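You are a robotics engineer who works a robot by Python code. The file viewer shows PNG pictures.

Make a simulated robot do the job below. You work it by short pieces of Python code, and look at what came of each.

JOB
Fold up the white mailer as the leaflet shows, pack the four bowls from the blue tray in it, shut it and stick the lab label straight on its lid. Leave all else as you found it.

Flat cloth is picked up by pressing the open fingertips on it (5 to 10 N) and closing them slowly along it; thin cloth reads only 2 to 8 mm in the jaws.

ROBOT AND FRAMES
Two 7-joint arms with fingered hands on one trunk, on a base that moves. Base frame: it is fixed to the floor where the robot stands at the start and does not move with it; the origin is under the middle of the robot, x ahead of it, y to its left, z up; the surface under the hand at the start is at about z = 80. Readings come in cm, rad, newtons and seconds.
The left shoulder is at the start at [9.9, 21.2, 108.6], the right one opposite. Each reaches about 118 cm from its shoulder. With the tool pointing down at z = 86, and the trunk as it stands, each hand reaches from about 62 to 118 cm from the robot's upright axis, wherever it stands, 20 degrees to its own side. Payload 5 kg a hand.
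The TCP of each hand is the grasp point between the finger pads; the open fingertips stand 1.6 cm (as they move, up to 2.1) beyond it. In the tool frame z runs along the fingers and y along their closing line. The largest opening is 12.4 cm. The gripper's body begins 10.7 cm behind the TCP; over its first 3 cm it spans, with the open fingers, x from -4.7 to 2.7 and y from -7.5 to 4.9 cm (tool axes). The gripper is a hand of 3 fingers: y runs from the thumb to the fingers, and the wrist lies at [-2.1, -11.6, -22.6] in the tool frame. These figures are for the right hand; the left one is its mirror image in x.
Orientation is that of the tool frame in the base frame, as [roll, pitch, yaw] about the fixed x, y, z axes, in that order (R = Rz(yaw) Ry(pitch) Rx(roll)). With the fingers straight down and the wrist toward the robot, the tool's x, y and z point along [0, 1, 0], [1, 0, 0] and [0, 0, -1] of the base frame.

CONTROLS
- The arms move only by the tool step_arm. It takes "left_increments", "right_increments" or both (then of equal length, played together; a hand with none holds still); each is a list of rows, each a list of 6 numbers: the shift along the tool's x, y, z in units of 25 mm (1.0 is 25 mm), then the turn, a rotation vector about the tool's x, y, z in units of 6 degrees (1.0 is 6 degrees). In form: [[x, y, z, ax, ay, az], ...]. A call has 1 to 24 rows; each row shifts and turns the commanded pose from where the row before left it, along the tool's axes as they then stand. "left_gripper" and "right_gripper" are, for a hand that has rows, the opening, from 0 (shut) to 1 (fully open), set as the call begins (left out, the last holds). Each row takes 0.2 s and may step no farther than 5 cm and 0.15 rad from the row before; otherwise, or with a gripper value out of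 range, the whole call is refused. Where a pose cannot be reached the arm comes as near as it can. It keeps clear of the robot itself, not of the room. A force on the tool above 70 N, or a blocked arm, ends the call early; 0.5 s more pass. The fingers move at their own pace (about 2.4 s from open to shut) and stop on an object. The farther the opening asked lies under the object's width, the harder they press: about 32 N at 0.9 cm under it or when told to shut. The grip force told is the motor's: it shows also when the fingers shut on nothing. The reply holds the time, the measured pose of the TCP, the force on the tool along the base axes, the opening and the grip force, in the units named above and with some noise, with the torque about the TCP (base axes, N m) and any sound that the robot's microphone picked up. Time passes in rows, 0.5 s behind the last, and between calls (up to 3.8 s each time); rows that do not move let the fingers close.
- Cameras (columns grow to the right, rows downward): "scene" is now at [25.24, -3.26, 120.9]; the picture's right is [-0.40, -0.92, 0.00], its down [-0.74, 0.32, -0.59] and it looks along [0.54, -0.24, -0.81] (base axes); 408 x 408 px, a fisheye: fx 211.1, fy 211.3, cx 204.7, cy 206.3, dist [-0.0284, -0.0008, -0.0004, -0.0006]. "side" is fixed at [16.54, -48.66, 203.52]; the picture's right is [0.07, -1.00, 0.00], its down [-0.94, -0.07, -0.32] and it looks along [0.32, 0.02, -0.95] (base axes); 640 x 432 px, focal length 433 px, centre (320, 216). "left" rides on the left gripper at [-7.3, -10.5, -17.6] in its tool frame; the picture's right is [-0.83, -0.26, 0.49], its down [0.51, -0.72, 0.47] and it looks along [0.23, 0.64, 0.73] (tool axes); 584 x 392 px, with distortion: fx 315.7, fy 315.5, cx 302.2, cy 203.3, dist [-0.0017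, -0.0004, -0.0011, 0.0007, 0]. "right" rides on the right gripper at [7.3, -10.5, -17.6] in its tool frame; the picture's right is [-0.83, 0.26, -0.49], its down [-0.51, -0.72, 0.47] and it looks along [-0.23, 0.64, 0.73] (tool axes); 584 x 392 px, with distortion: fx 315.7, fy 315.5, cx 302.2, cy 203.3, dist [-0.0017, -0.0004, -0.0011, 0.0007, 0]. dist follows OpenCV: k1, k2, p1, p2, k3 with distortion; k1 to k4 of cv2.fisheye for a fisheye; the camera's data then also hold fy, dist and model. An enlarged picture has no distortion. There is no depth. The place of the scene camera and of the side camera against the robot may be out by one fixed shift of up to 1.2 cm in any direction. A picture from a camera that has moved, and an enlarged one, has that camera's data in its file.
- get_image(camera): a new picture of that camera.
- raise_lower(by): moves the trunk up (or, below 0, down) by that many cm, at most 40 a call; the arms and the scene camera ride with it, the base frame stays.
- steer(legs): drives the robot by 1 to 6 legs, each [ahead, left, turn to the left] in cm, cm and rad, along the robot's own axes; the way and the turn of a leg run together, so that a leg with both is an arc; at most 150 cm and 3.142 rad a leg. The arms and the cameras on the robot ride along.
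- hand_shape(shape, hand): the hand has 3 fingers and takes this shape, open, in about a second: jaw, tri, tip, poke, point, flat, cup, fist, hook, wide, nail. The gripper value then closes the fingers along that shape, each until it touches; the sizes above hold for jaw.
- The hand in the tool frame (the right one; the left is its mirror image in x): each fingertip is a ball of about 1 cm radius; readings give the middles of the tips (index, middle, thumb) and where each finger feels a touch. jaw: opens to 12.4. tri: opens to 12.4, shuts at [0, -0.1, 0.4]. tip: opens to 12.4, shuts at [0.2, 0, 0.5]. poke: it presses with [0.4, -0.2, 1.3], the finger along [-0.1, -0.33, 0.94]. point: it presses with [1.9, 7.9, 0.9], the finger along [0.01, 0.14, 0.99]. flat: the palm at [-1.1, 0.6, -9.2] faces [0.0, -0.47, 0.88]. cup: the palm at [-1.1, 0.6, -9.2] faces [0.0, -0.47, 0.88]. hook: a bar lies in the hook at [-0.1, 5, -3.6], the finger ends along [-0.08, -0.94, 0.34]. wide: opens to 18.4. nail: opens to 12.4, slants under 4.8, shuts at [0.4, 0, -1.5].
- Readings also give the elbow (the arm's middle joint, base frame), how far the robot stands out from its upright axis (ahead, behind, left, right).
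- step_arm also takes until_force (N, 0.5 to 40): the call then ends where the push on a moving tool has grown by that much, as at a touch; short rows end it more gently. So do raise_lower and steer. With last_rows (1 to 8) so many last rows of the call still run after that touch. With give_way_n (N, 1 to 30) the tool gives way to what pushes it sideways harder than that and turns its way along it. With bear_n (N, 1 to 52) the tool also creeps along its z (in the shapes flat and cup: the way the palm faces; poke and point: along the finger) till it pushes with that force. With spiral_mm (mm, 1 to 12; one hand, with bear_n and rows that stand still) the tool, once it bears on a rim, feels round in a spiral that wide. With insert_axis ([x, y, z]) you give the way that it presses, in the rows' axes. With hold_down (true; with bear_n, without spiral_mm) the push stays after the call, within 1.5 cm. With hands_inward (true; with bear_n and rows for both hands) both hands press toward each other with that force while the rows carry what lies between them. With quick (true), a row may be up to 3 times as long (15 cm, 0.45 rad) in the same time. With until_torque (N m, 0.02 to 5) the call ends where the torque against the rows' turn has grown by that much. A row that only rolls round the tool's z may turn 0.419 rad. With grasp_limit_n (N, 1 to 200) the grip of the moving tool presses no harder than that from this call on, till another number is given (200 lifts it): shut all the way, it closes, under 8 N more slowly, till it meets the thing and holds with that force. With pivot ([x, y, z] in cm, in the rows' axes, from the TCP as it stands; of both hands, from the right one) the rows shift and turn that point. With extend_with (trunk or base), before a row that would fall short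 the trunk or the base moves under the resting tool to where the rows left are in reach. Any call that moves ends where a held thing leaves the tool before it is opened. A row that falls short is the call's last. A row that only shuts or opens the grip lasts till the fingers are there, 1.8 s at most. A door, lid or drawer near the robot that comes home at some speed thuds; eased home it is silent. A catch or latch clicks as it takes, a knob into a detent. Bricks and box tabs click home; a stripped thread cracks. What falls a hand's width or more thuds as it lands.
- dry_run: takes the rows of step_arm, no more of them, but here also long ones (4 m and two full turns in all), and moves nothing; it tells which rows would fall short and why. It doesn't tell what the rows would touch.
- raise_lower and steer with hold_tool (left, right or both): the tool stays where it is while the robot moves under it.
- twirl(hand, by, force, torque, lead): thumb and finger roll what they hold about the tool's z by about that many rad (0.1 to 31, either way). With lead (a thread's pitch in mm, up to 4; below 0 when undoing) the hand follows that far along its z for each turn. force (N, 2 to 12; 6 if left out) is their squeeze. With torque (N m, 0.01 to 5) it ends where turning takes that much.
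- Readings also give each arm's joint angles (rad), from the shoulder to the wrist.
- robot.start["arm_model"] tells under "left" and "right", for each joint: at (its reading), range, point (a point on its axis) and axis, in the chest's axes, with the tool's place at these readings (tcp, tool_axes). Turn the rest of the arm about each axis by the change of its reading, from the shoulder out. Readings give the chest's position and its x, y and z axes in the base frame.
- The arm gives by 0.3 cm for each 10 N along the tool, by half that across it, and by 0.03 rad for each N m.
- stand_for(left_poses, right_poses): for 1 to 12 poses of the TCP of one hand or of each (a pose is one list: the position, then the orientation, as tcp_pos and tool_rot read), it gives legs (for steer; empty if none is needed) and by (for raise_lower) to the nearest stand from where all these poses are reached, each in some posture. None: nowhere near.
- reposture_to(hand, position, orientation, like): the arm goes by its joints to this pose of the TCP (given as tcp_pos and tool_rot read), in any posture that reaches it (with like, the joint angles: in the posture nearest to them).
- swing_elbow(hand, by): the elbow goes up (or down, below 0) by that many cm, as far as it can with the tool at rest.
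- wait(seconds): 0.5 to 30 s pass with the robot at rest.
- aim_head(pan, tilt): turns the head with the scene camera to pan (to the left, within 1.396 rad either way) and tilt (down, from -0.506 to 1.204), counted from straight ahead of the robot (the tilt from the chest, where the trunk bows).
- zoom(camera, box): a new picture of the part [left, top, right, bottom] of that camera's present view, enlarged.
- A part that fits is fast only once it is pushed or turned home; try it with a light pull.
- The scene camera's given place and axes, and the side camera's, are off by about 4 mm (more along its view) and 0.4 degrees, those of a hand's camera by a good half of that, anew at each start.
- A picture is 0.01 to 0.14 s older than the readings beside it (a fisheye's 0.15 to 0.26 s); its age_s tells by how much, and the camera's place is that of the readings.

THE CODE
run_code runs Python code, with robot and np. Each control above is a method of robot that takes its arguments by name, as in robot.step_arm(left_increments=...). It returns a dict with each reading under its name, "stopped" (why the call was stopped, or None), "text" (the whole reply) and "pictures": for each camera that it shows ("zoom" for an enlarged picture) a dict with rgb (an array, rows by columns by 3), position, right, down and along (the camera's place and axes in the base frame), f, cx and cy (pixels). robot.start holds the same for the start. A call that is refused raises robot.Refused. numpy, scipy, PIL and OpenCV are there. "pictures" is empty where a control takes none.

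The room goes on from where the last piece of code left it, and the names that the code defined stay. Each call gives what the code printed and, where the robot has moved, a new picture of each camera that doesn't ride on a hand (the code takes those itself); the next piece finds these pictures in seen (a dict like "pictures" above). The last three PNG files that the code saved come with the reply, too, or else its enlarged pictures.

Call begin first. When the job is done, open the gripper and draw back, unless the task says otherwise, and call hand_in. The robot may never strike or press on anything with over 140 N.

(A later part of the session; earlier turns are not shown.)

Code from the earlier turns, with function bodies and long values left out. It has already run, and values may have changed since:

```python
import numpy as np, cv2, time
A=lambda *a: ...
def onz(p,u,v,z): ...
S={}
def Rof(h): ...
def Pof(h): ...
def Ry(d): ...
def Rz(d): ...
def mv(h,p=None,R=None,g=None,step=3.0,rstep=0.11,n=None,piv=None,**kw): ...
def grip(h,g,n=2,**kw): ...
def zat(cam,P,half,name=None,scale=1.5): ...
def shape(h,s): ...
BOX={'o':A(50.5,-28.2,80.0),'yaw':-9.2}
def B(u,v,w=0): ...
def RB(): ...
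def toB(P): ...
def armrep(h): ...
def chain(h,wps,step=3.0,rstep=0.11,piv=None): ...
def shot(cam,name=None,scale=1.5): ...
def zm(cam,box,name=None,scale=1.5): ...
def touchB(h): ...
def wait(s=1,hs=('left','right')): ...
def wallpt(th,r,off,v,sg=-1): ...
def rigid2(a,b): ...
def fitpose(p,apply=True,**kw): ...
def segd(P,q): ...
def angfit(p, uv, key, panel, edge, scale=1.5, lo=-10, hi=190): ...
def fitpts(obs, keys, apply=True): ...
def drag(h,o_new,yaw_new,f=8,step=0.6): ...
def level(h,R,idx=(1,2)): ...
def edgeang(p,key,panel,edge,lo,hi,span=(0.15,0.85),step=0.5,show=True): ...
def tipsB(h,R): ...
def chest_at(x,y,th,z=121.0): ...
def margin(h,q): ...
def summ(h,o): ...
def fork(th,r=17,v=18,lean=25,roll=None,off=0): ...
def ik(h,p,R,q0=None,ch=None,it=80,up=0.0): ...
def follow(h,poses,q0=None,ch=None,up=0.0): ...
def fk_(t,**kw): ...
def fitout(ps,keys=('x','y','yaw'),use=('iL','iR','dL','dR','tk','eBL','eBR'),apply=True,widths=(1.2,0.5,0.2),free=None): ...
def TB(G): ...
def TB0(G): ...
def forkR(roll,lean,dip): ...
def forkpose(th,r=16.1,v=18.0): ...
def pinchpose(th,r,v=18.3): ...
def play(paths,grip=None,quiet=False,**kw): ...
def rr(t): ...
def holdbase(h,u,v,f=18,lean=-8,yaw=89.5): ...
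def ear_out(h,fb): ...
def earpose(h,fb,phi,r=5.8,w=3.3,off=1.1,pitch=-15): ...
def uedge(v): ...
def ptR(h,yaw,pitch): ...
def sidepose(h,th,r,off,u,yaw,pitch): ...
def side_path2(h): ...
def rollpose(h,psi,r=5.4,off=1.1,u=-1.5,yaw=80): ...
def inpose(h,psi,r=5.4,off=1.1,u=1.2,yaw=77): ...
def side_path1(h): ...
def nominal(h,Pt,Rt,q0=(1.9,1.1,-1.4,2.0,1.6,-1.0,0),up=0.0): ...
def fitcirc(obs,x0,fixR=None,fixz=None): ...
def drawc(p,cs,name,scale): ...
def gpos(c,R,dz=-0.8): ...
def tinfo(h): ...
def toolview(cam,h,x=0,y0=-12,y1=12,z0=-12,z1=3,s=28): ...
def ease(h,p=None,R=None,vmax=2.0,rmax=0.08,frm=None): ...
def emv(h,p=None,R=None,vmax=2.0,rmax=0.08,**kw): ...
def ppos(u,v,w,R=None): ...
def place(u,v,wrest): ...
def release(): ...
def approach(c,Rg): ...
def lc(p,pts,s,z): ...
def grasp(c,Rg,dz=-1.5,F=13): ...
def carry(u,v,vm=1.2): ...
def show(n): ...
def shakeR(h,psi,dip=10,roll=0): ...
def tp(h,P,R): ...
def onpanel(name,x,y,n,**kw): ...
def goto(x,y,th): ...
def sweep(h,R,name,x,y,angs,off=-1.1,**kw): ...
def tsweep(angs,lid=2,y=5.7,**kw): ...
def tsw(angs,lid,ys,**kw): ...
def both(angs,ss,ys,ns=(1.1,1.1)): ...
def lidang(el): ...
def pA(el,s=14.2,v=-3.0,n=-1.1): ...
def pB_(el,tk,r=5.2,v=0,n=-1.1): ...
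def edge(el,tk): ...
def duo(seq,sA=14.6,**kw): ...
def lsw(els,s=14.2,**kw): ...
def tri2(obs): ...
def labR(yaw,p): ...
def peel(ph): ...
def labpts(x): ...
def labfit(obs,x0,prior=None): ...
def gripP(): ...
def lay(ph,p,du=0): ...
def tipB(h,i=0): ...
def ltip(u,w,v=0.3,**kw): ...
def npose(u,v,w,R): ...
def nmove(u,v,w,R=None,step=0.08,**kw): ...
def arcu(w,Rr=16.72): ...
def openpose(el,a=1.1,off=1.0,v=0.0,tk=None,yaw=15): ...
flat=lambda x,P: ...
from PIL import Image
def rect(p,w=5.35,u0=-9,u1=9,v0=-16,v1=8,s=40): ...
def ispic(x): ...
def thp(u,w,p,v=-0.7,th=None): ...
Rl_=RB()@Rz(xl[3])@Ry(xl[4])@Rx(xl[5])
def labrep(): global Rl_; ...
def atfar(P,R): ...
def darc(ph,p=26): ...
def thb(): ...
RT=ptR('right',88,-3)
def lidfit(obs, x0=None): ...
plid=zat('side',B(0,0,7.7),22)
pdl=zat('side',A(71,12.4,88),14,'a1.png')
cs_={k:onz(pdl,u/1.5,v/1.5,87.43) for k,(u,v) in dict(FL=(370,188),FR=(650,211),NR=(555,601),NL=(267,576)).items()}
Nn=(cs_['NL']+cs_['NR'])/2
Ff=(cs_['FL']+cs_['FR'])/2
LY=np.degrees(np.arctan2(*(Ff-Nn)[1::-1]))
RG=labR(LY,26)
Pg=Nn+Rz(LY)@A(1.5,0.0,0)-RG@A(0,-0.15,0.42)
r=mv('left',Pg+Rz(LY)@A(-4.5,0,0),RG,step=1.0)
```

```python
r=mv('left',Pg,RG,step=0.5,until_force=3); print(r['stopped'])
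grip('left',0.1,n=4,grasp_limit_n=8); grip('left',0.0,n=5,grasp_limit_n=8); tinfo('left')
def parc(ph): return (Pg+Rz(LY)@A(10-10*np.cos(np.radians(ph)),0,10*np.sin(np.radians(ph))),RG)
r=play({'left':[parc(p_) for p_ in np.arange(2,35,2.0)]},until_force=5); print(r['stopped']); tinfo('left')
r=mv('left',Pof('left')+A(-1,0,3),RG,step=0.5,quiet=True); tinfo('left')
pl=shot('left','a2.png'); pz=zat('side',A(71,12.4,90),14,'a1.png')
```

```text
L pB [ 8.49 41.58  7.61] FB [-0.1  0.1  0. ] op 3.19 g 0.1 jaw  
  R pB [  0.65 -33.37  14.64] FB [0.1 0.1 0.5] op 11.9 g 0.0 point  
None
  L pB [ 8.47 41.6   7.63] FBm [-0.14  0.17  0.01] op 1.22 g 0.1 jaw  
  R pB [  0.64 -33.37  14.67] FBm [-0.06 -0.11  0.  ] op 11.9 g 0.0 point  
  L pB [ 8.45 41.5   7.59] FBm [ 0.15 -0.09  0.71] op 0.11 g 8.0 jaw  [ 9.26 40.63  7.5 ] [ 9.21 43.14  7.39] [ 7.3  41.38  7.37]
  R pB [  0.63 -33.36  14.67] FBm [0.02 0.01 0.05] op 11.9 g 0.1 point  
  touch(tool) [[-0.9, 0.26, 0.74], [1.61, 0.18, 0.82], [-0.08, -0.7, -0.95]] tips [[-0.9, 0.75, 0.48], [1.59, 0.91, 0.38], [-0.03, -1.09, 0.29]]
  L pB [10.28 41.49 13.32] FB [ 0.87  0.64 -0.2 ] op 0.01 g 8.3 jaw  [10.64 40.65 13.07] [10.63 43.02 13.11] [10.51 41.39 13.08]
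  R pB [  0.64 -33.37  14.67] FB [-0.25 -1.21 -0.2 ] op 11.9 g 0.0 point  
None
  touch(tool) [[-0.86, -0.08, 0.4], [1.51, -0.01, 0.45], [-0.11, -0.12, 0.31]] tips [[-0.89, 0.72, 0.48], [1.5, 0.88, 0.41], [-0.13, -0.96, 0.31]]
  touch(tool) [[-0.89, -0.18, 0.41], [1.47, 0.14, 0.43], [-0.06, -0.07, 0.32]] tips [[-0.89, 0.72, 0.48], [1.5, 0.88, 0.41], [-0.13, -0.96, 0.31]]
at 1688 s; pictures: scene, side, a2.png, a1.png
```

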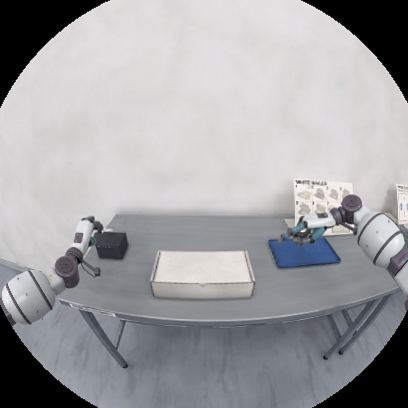

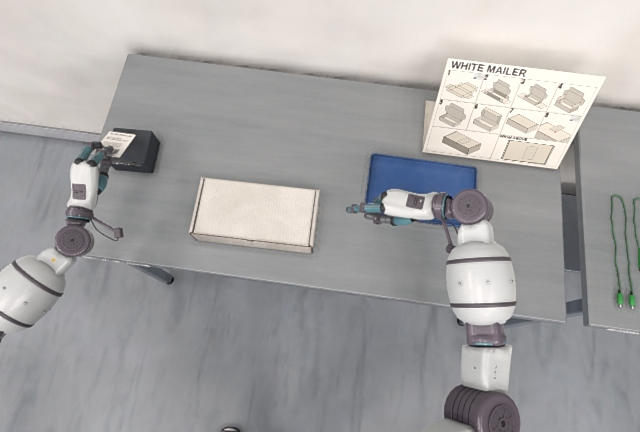

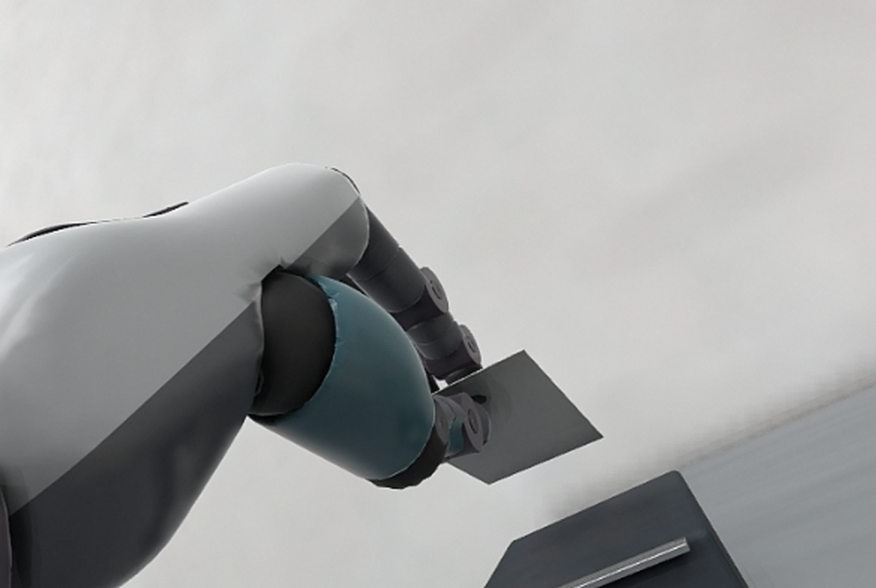

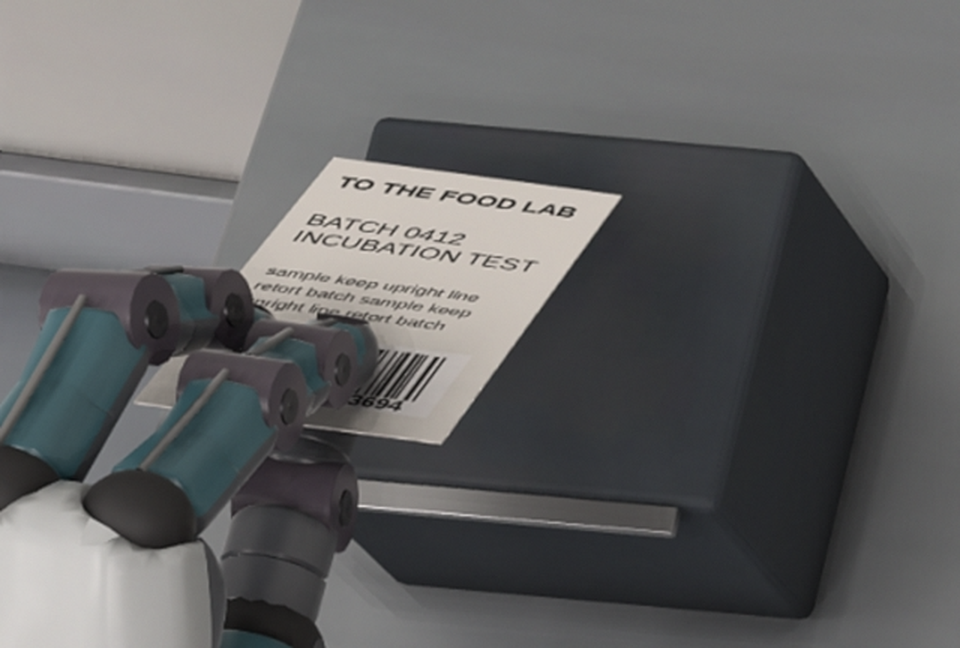

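```python
YW=BOX['yaw']; RL_=labR(YW,25)
wl=[(A(56,4,99),labR(-1.5,25)),(B(-3,-2,16.5),RL_),(B(5.87,-2.0,10.8)-RL_@A(0,-1.04,10.43),RL_)]
for p_,R_ in wl:
    r=emv('left',p_,R_,vmax=2.2,rmax=0.06,quiet=True); print(r['stopped'])
wait(0.6,('left',)); tinfo('left'); armrep('left')
cL=gripP()+Rof('left')@A(0,-0.4,4.3)
pr=zat('right',cL,11,'a1.png'); pl=shot('left','a2.png'); pz=zat('side',cL,12,'a3.png')
```

```text
None
None
None
  L pB [-3.22 -2.   16.15] FBm [-0.42 -0.31 -0.01] op 0.0 g 8.0 jaw  [-2.82 -2.85 15.85] [-2.81 -0.49 16.03] [-2.95 -2.21 15.93]
  touch(tool) [[-0.85, -0.1, 0.49], [1.51, 0.06, 0.42], [-0.21, -0.09, 0.34]] tips [[-0.86, 0.72, 0.56], [1.5, 0.88, 0.41], [-0.13, -0.96, 0.31]]
left q [ 1.11  0.46 -1.04  2.05 -0.9  -1.18  1.32] elbow [10.8  13.58 84.19] wrist [ 26.1  -26.51  95.26] fk err [ 0.03  0.08 -0.14]
at 1697 s; pictures: scene, side, a1.png, a2.png, a3.png
```

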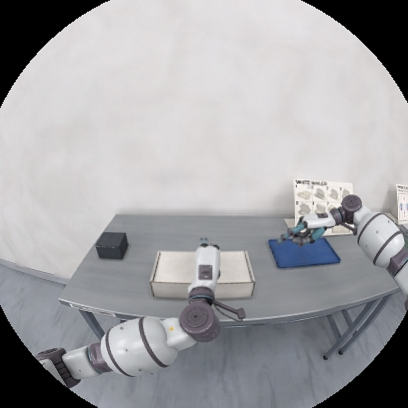

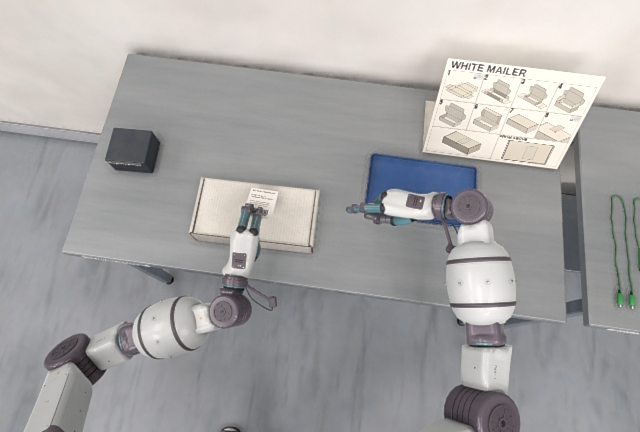

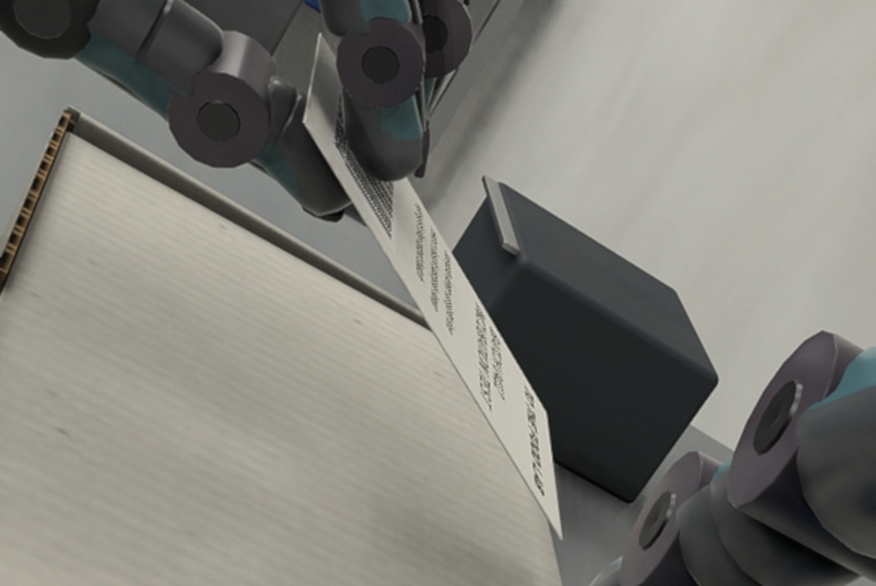

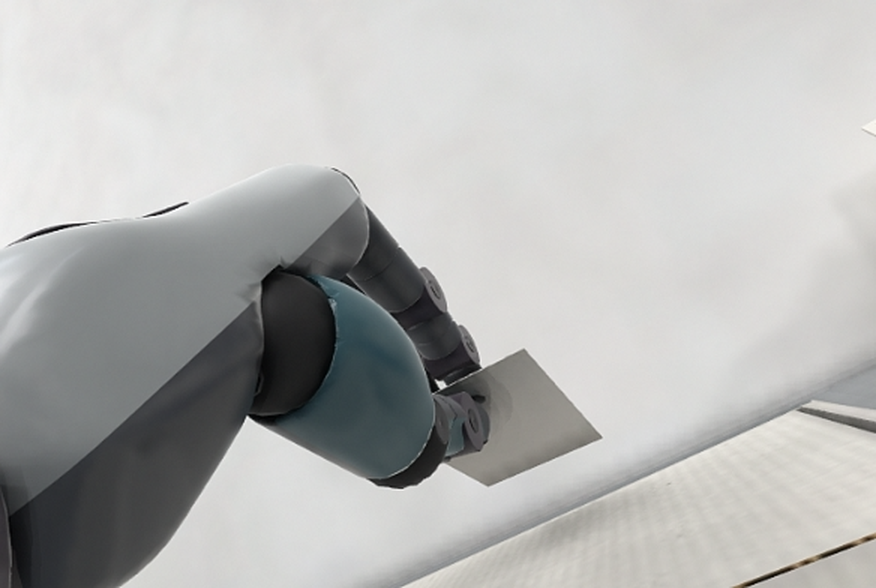

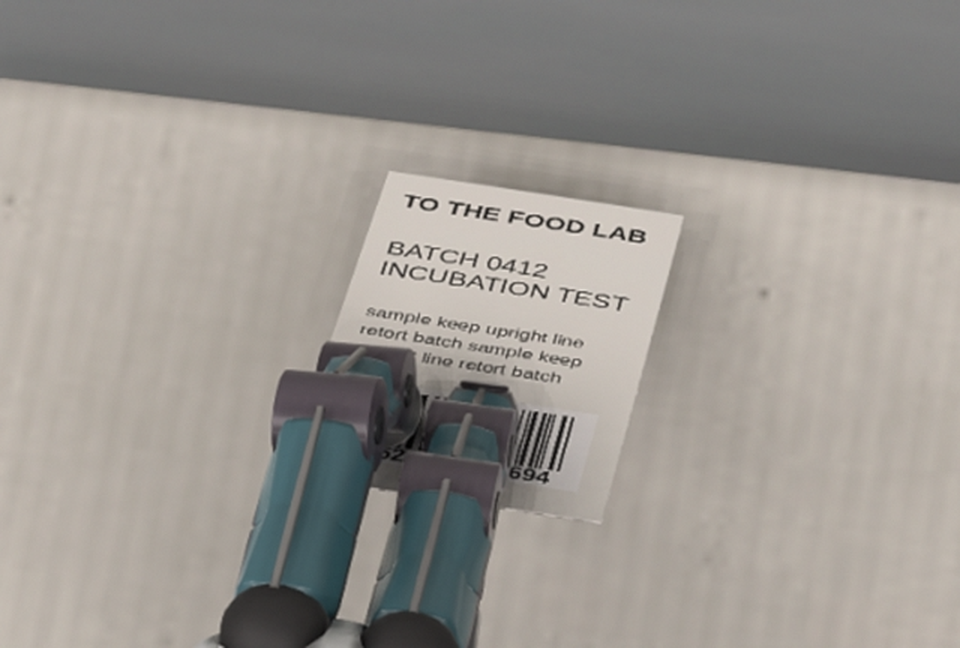

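```python
obs=[(pz,1.5,'FL',389,171,1.5),(pz,1.5,'FR',684,215,1.5),(pz,1.5,'NR',601,523,1.5),(pz,1.5,('FL','NL'),331,339,1.5),(pz,1.5,('NL','NR'),385,490,1.5),(pr,1.5,'NL',320,35,0.7),(pr,1.5,'NR',303,119,0.7),(pr,1.5,'FL',547,411,0.7),(pr,1.5,'FR',562,541,0.7),(pl,1.5,'NR',524,348,1),(pl,1.5,'FR',602,438,1),(pl,1.5,'FL',487,487,1)]
xl=labfit(obs,[1,-2,13.5,0,28,0]); labrep()
LT={k:Rof('left').T@(v-Pof('left')) for k,v in labpts(xl).items()}; print({k:np.round(v,2) for k,v in LT.items()})
LRT=Rof('left').T@Rl_; FET=(LT['FL']+LT['FR'])/2
print('lid back edge',[np.round(toB(onz(pz,u/1.5,v/1.5,80.2+7.8)),2) for u,v in ((0,78),(958,183))])
```

```text
label u,v,w,yaw,pitch,roll [ 0.65 -2.35 13.88  0.32 28.32  3.46] res [-0.02 -0.03 -0.01  0.01  0.04 -0.03  0.01 -0.03 -0.1   0.02 -0.12  0.15 -0.11  0.19 -0.12  0.19 -0.16 -0.12 -0.06 -0.07 -0.09 -0.12]
{'FL': array([ 5.8 ,  1.49, 11.36]), 'FR': array([ 5.62, -6.13, 10.95]), 'NR': array([-4.5 , -6.19, 16.4 ]), 'NL': array([-4.32,  1.44, 16.81])}
tip 0 in label frame [-3.97 -0.44  0.94]
tip 1 in label frame [-4.11  1.92  0.96]
tip 2 in label frame [-4.12  0.19 -0.79]
MID [-4.05  0.37  0.17]
hand axes in label frame
 [[ 0.01 -0.06  1.  ]
 [ 1.    0.06 -0.01]
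 [-0.06  1.    0.06]]
{'FL': array([ 3.54, -0.55, 10.19]), 'FR': array([-4.09, -0.98, 10.23]), 'NR': array([-4.19, -0.3 , -1.25]), 'NL': array([ 3.43,  0.13, -1.29])}
lid back edge [array([ 8.58, 12.97,  7.8 ]), array([  8.61, -12.71,   7.8 ])]
at 1697 s; pictures: none, as the robot has not moved
```

```python
def labpose(ph,du=0,dv=0,dw=0,yaw=0):
    R=RB()@Rz(yaw)@Ry(ph)@LRT.T
    return (B(5.9+du,-2.0+dv,7.82+dw)-R@FET,R)
r=emv('left',*labpose(28.3,dw=1.5),vmax=0.4,rmax=0.02,quiet=True)
r=emv('left',*labpose(28.3,dw=0.45),vmax=0.2,rmax=0.02,quiet=True); wait(0.6,('left',))
cL=gripP()+Rof('left')@A(0,-0.4,4.3)
pr=zat('right',cL,11,'a1.png'); pl=shot('left','a2.png'); pz=zat('side',cL,12,'a3.png')
```

```text
L pB [-3.05 -1.48 13.13] FBm [-0.19 -0.14  0.25] op 0.0 g 7.9 jaw  [-2.7  -2.21 12.9 ] [-2.73 -0.02 12.89] [-2.78 -1.61 12.84]
at 1701 s; pictures: scene, side, a1.png, a2.png, a3.png
```

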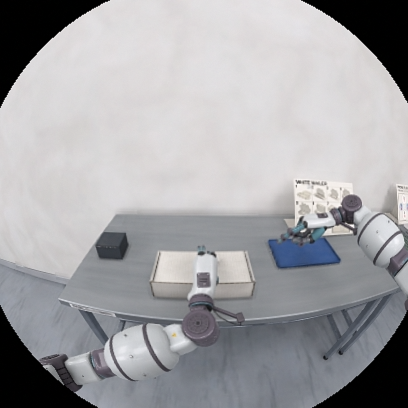

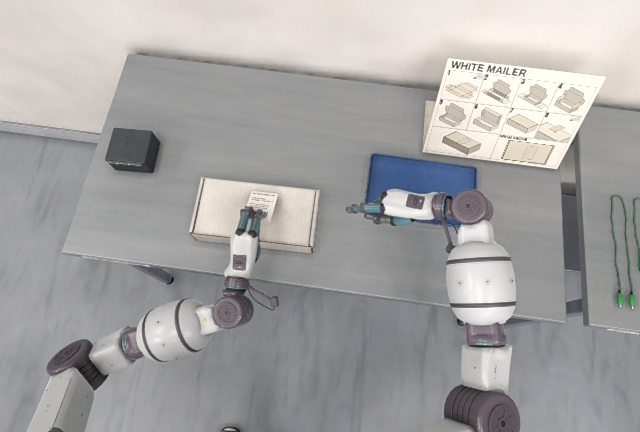

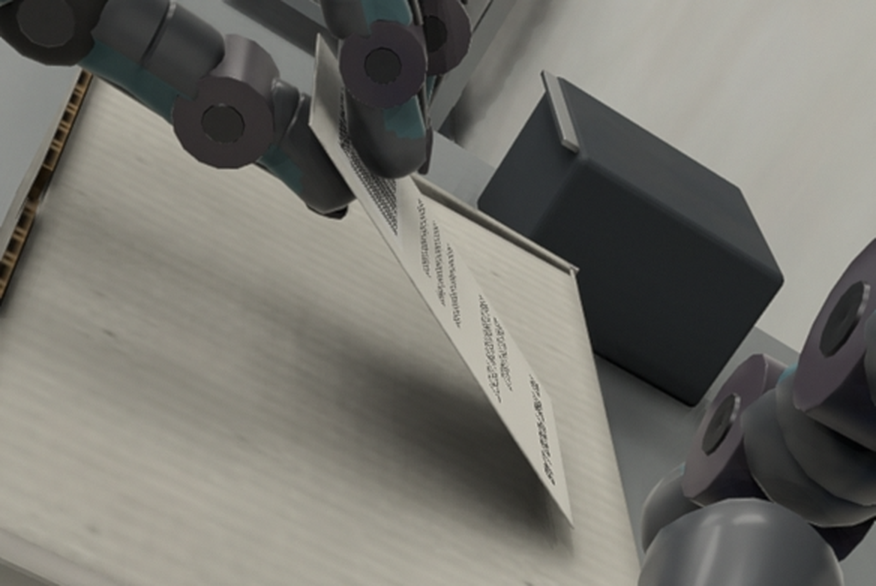

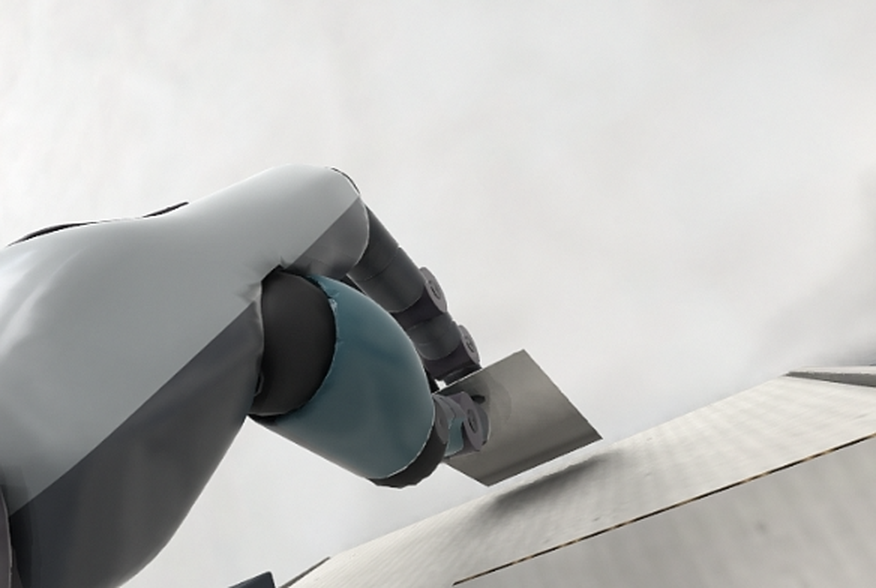

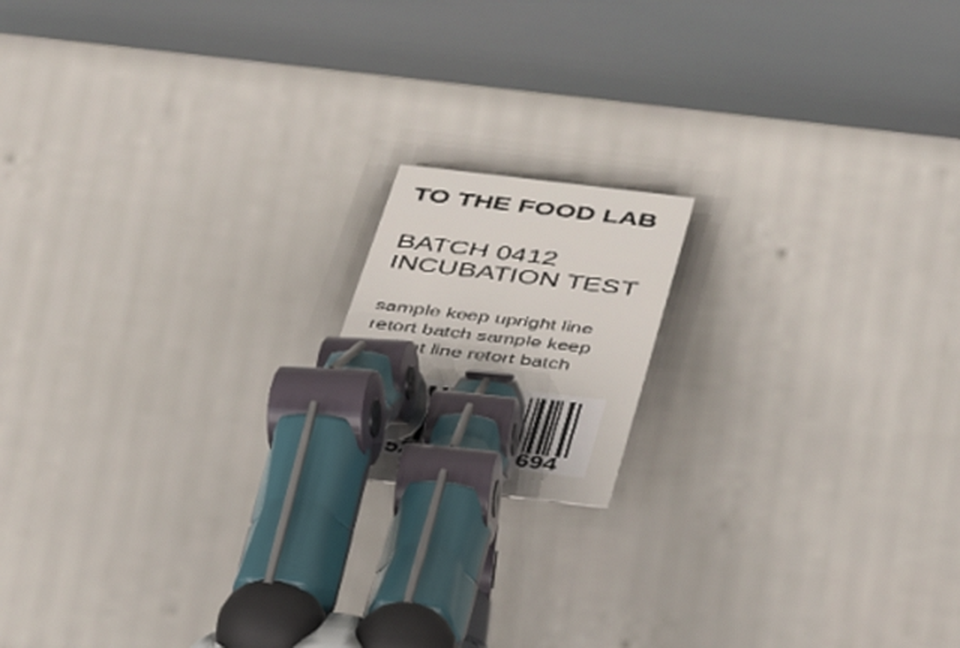

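```python
fl,fr=[toB(onz(pz,u/1.5,v/1.5,80.2+8.27)) for u,v in ((400,164),(694,198))]; print(fl,fr,'yaw',np.degrees(np.arctan2(fr[0]-fl[0],fl[1]-fr[1])))
yerr=np.degrees(np.arctan2(fr[0]-fl[0],fl[1]-fr[1])); mid=(fl+fr)/2
DU,DV,DY=5.9-mid[0],-2.0-mid[1],-yerr*0.8; print(DU,DV,DY)
P0_,R0_=labpose(28.3,DU,DV,0,DY); GT=A(0,-0.1,0.42)
F0=P0_+R0_@FET; G0_=P0_+R0_@GT; dG=(RB()@Rz(DY)).T@(G0_-F0); Lg=np.hypot(dG[0],dG[2]); ph0=np.degrees(np.arctan2(dG[2],-dG[0])); print(dG,Lg,ph0)
def larc(ph): return (F0+RB()@Rz(DY)@A(-Lg*np.cos(np.radians(ph)),dG[1],Lg*np.sin(np.radians(ph)))-R0_@GT,R0_)
r=play({'left':chain('left',[(P0_,R0_),larc(25),larc(22),larc(20)],step=0.12,rstep=0.01)},until_force=3); print(r['stopped']); wait(0.6,('left',)); tinfo('left')
pr=zat('right',B(0,-2,9.5),11,'a1.png'); pl=shot('left','a2.png'); pz=zat('side',B(0,-2,8),12,'a3.png')
```

```text
[6.02 1.93 8.27] [ 5.98 -5.69  8.27] yaw -0.2569830291883187
-0.10027234907143345 -0.1229645714810137 0.205586423350655
[-8.6   0.37  4.71] 9.80787990332082 28.68418889043763
  L pB [-3.7  -1.91 11.54] FB [0.08 0.4  0.2 ] op 0.0 g 8.4 jaw  [-3.26 -2.76 11.33] [-3.25 -0.36 11.3 ] [-3.48 -1.97 11.31]
  R pB [  0.64 -33.37  14.66] FB [-0.32  0.39 -0.1 ] op 11.9 g 0.1 point  
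None
  L pB [-3.7  -1.91 11.55] FBm [-0.36  0.1   0.32] op 0.0 g 7.9 jaw  [-3.3  -2.74 11.36] [-3.27 -0.44 11.28] [-3.5  -2.02 11.34]
  touch(tool) [[-0.82, -0.05, 0.44], [1.48, 0.02, 0.49], [-0.1, -0.11, 0.27]] tips [[-0.86, 0.72, 0.56], [1.5, 0.88, 0.41], [0.05, -0.95, 0.35]]
at 1706 s; pictures: scene, side, a1.png, a2.png, a3.png
```

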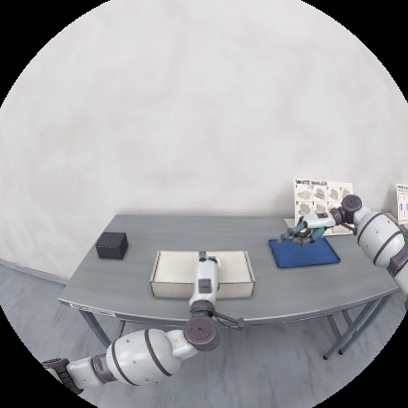

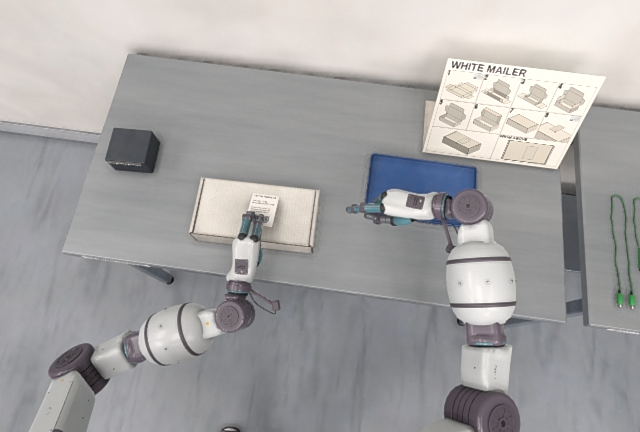

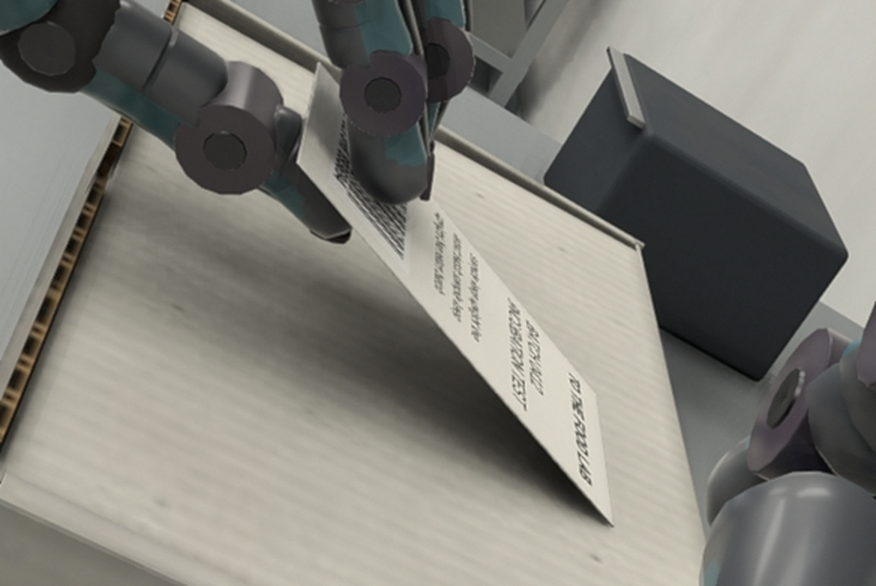

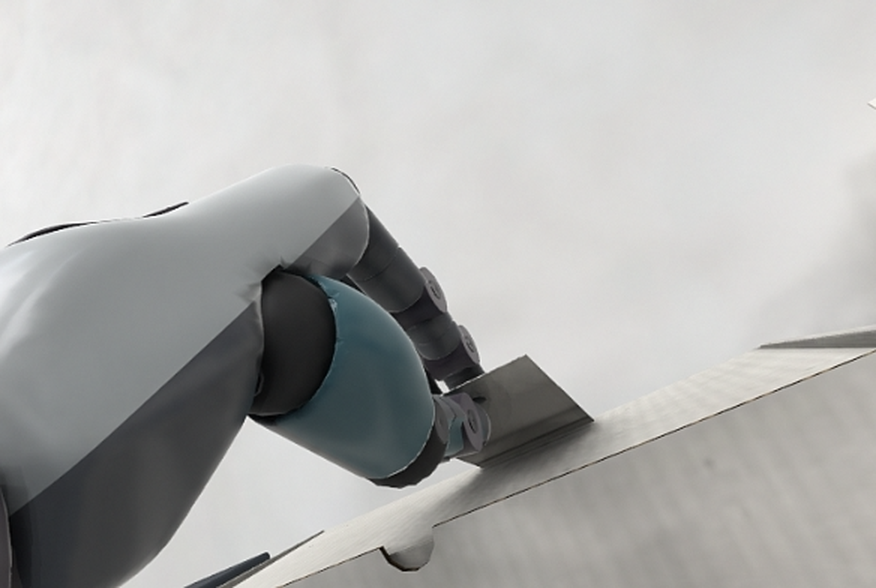

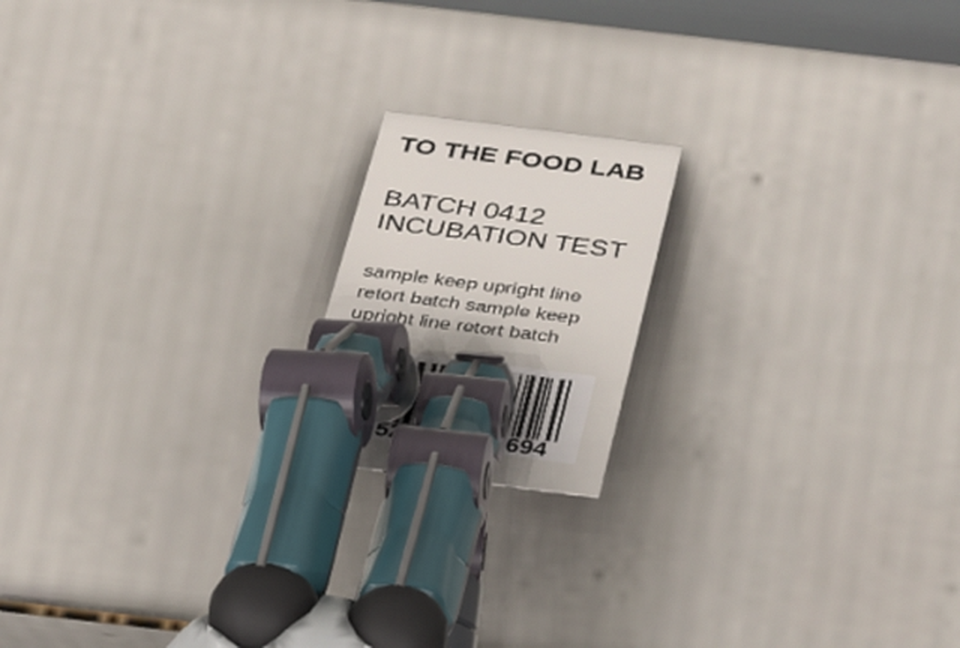

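```python
def faredge(p,a,b,w=7.82):
    fl,fr=[toB(onz(p,u/1.5,v/1.5,80.2+w)) for u,v in (a,b)]; print('far edge',np.round(fl,2),np.round(fr,2),'mid',np.round((fl+fr)/2,2),'yaw %.2f'%np.degrees(np.arctan2(fr[0]-fl[0],fl[1]-fr[1])))
faredge(pz,(385,112),(682,147))
grip('left',0.08,n=4)
ths_=[]
for k in range(3): wait(0.5,('left',)); ths_.append(A(*S['left_fingertips'][2]))
TH=np.mean(ths_,0); print(TH)
tb=toB(Pof('left')+Rof('left')@TH); print(tb)
pz=zat('side',B(0,-2,8),12,'a1.png')
Rr_=labR(YW,37)
r=mv('left',B(tb[0]-0.35,tb[1],9.1)-Rr_@TH,Rr_,step=0.1,rstep=0.012,until_force=2.5); print(r['stopped'],toB(Pof('left')+Rof('left')@TH))
pr=zat('right',B(0,-2,9.5),11,'a2.png'); pz=zat('side',B(0,-2,8),12,'a3.png')
```

```text
far edge [5.6  1.56 7.82] [ 5.55 -6.06  7.82] mid [ 5.58 -2.25  7.82] yaw -0.38
  L pB [-3.69 -1.91 11.55] FBm [-0.21 -0.03 -0.01] op 1.03 g 0.1 jaw  
  R pB [  0.64 -33.37  14.67] FBm [0.14 0.04 0.09] op 11.9 g 0.1 point  
  L pB [-3.7  -1.91 11.54] FBm [-0.06  0.4  -0.35] op 1.03 g 0.0 jaw  
  L pB [-3.7  -1.91 11.55] FBm [ 0.19  0.11 -0.3 ] op 1.03 g 0.0 jaw  
  L pB [-3.69 -1.91 11.54] FBm [0.02 0.06 0.15] op 1.03 g 0.1 jaw  
[-0.02 -1.48  0.31]
[-4.03 -2.02 10.07]
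  L pB [-3.76 -1.76 10.33] FB [-0.66 -0.93 -0.2 ] op 1.03 g 0.1 jaw  
  R pB [  0.64 -33.37  14.66] FB [-0.37 -0.62 -0.1 ] op 11.9 g 0.0 point  
None [-4.4  -1.79  8.96]
at 1713 s; pictures: scene, side, a1.png, a2.png, a3.png
```

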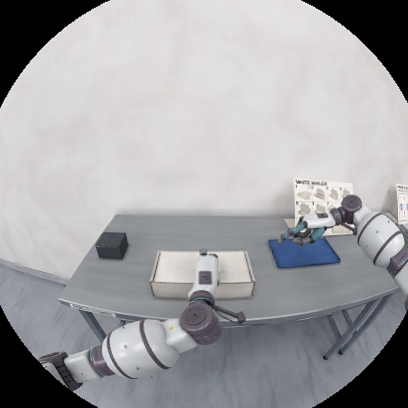

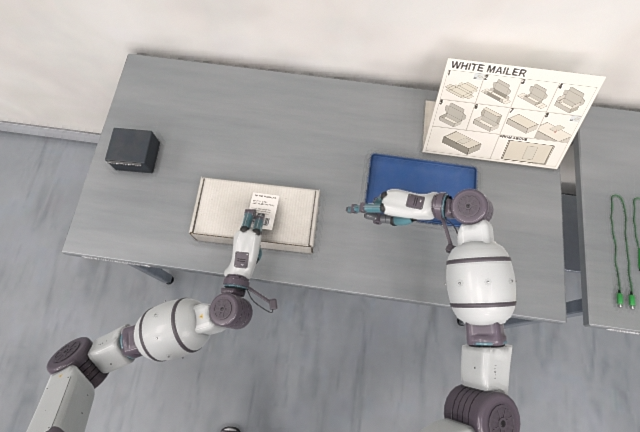

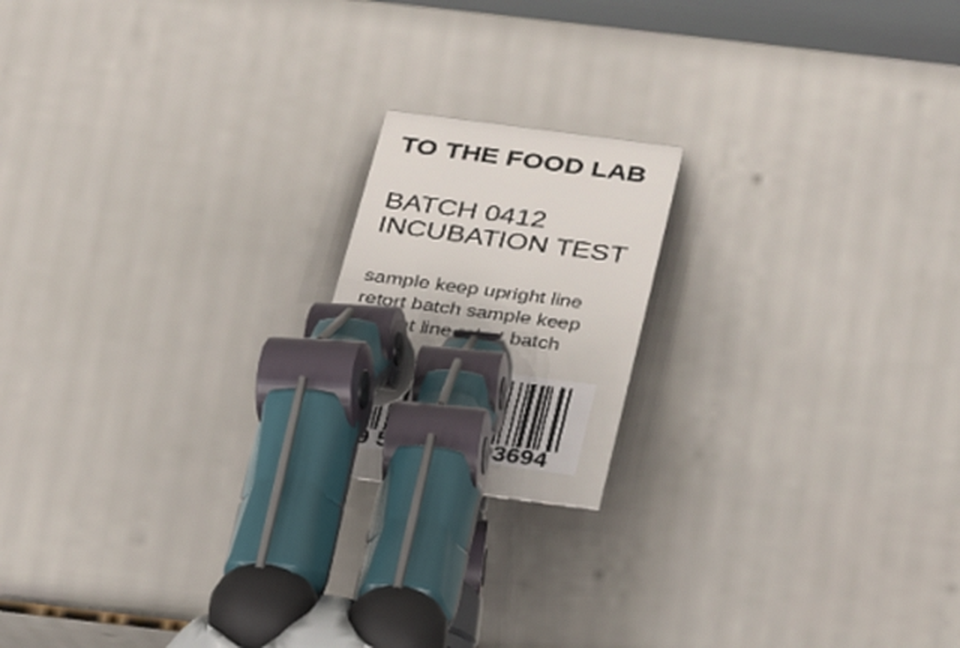

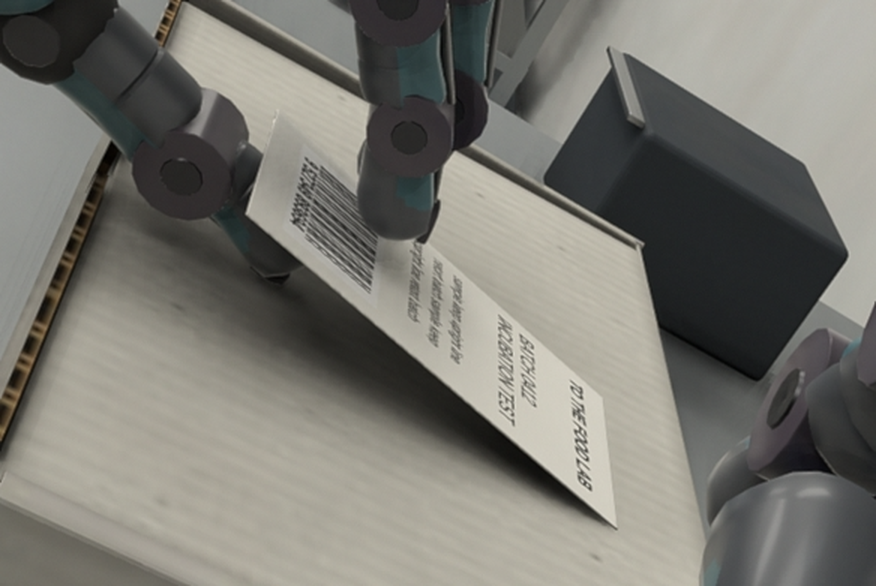

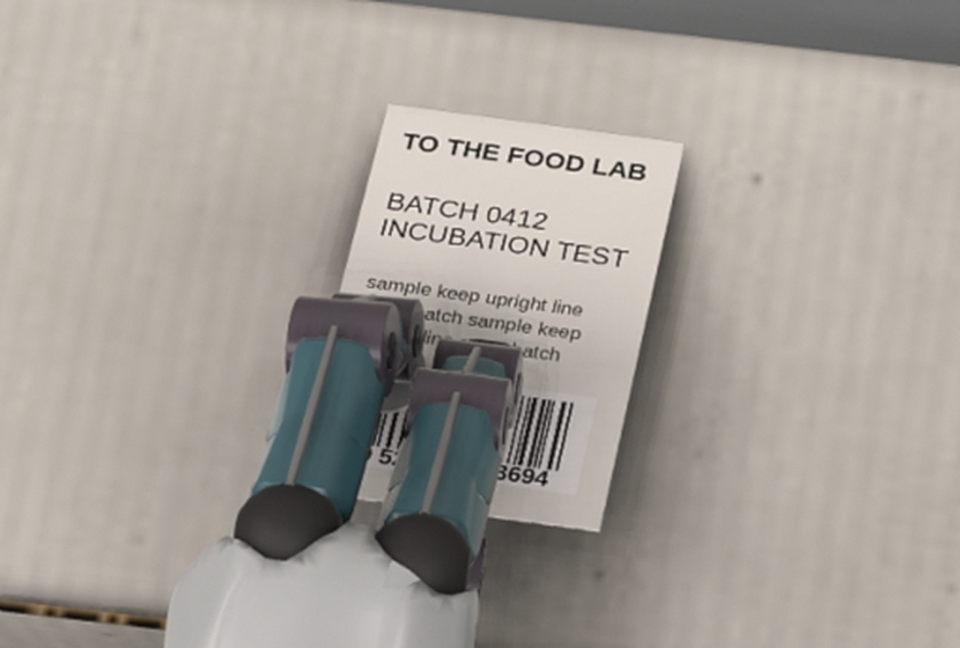

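```python
faredge(pz,(388,104),(684,142))
def tnow(): return toB(Pof('left')+Rof('left')@TH)
r=mv('left',B(-4.6,-2.02,8.85)-Rr_@TH,Rr_,step=0.04,quiet=True); print(r['stopped'],tnow(),S.get('left_touch'))
r=mv('left',B(-5.3,-2.02,8.8)-Rr_@TH,Rr_,step=0.05,quiet=True); print(r['stopped'],tnow(),S.get('left_touch'))
wait(0.6,('left',))
pr=zat('right',B(-3,-2,8.5),7,'a2.png'); pz=zat('side',B(0,-2,8),12,'a3.png'); pl=zat('left',B(-4,-2,8.5),6,'a1.png')
```

```text
far edge [5.83 1.53 7.82] [ 5.69 -6.09  7.82] mid [ 5.76 -2.28  7.82] yaw -1.01
None [-4.59 -2.01  9.06] None
None [-5.42 -2.1   8.83] None
  L pB [-4.78 -2.08 10.2 ] FBm [-0.25  0.01 -0.25] op 1.03 g 0.2 jaw
at 1719 s; pictures: scene, side, a2.png, a3.png, a1.png
```

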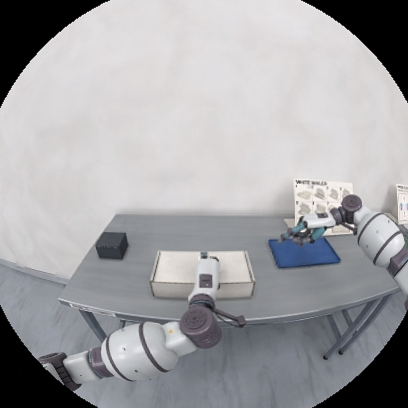

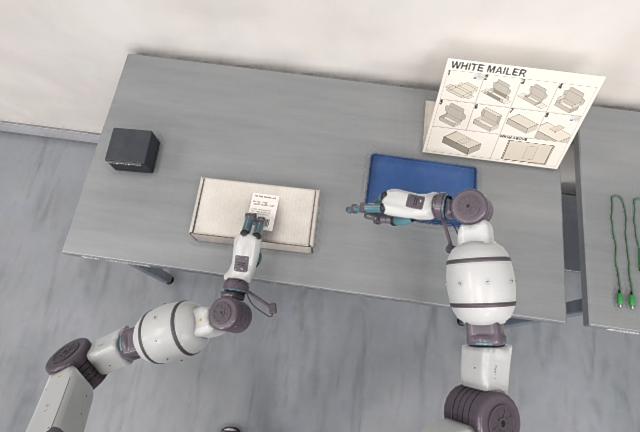

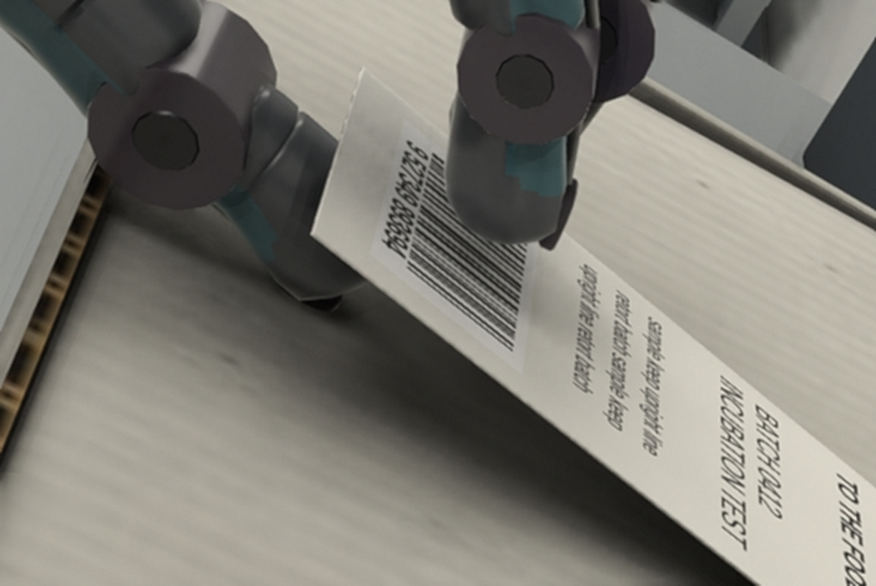

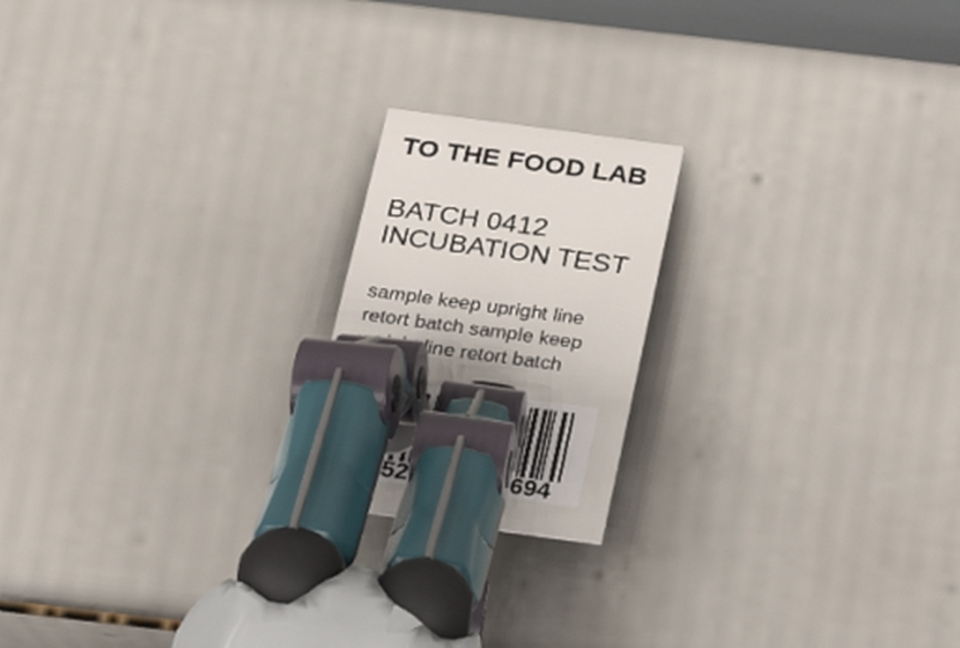

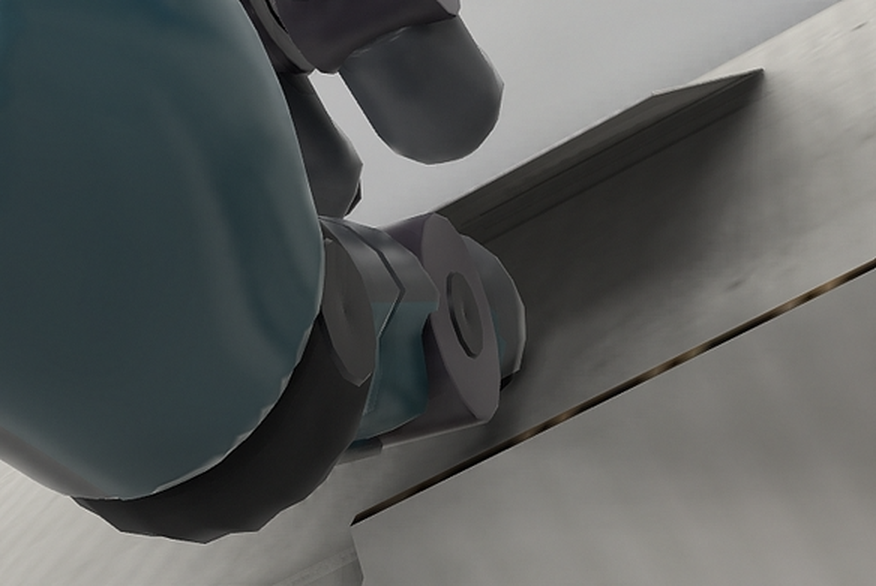

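```python
ims=[]
for u_,v_,w_ in ((-5.8,-2.15,8.72),(-6.2,-2.17,8.68),(-6.55,-2.17,8.66),(-6.9,-2.17,8.66),(-7.25,-2.17,8.68),(-7.6,-2.17,8.72)):
    r=mv('left',B(u_,v_,w_)-Rr_@TH,Rr_,step=0.025,quiet=True); print(r['stopped'],np.round(tnow(),2),S.get('left_touch'))
    ims.append(zat('right',B(-3,-2,8.5),7)['rgb'][20:370,40:540])
Image.fromarray(np.vstack([np.hstack(ims[:2]),np.hstack(ims[2:4]),np.hstack(ims[4:])])).save('a1.png')
pz=zat('side',B(0,-2,8),12,'a3.png')
```

```text
None [-5.63 -2.07  8.78] [None, None, [-0.46, -1.99, 1.6]]
None [-6.35 -2.13  8.54] [None, None, [-0.37, -2.0, 1.61]]
None [-6.52 -2.19  8.83] [None, None, [-0.4, -2.06, 1.73]]
None [-6.97 -2.13  8.61] [None, None, [-0.5, -1.93, 1.55]]
None [-7.12 -2.17  8.69] [None, None, [-0.45, -1.99, 1.7]]
None [-7.54 -2.14  8.81] [None, None, [-0.01, -2.81, 0.22]]
at 1741 s; pictures: scene, side, a1.png, a3.png
```

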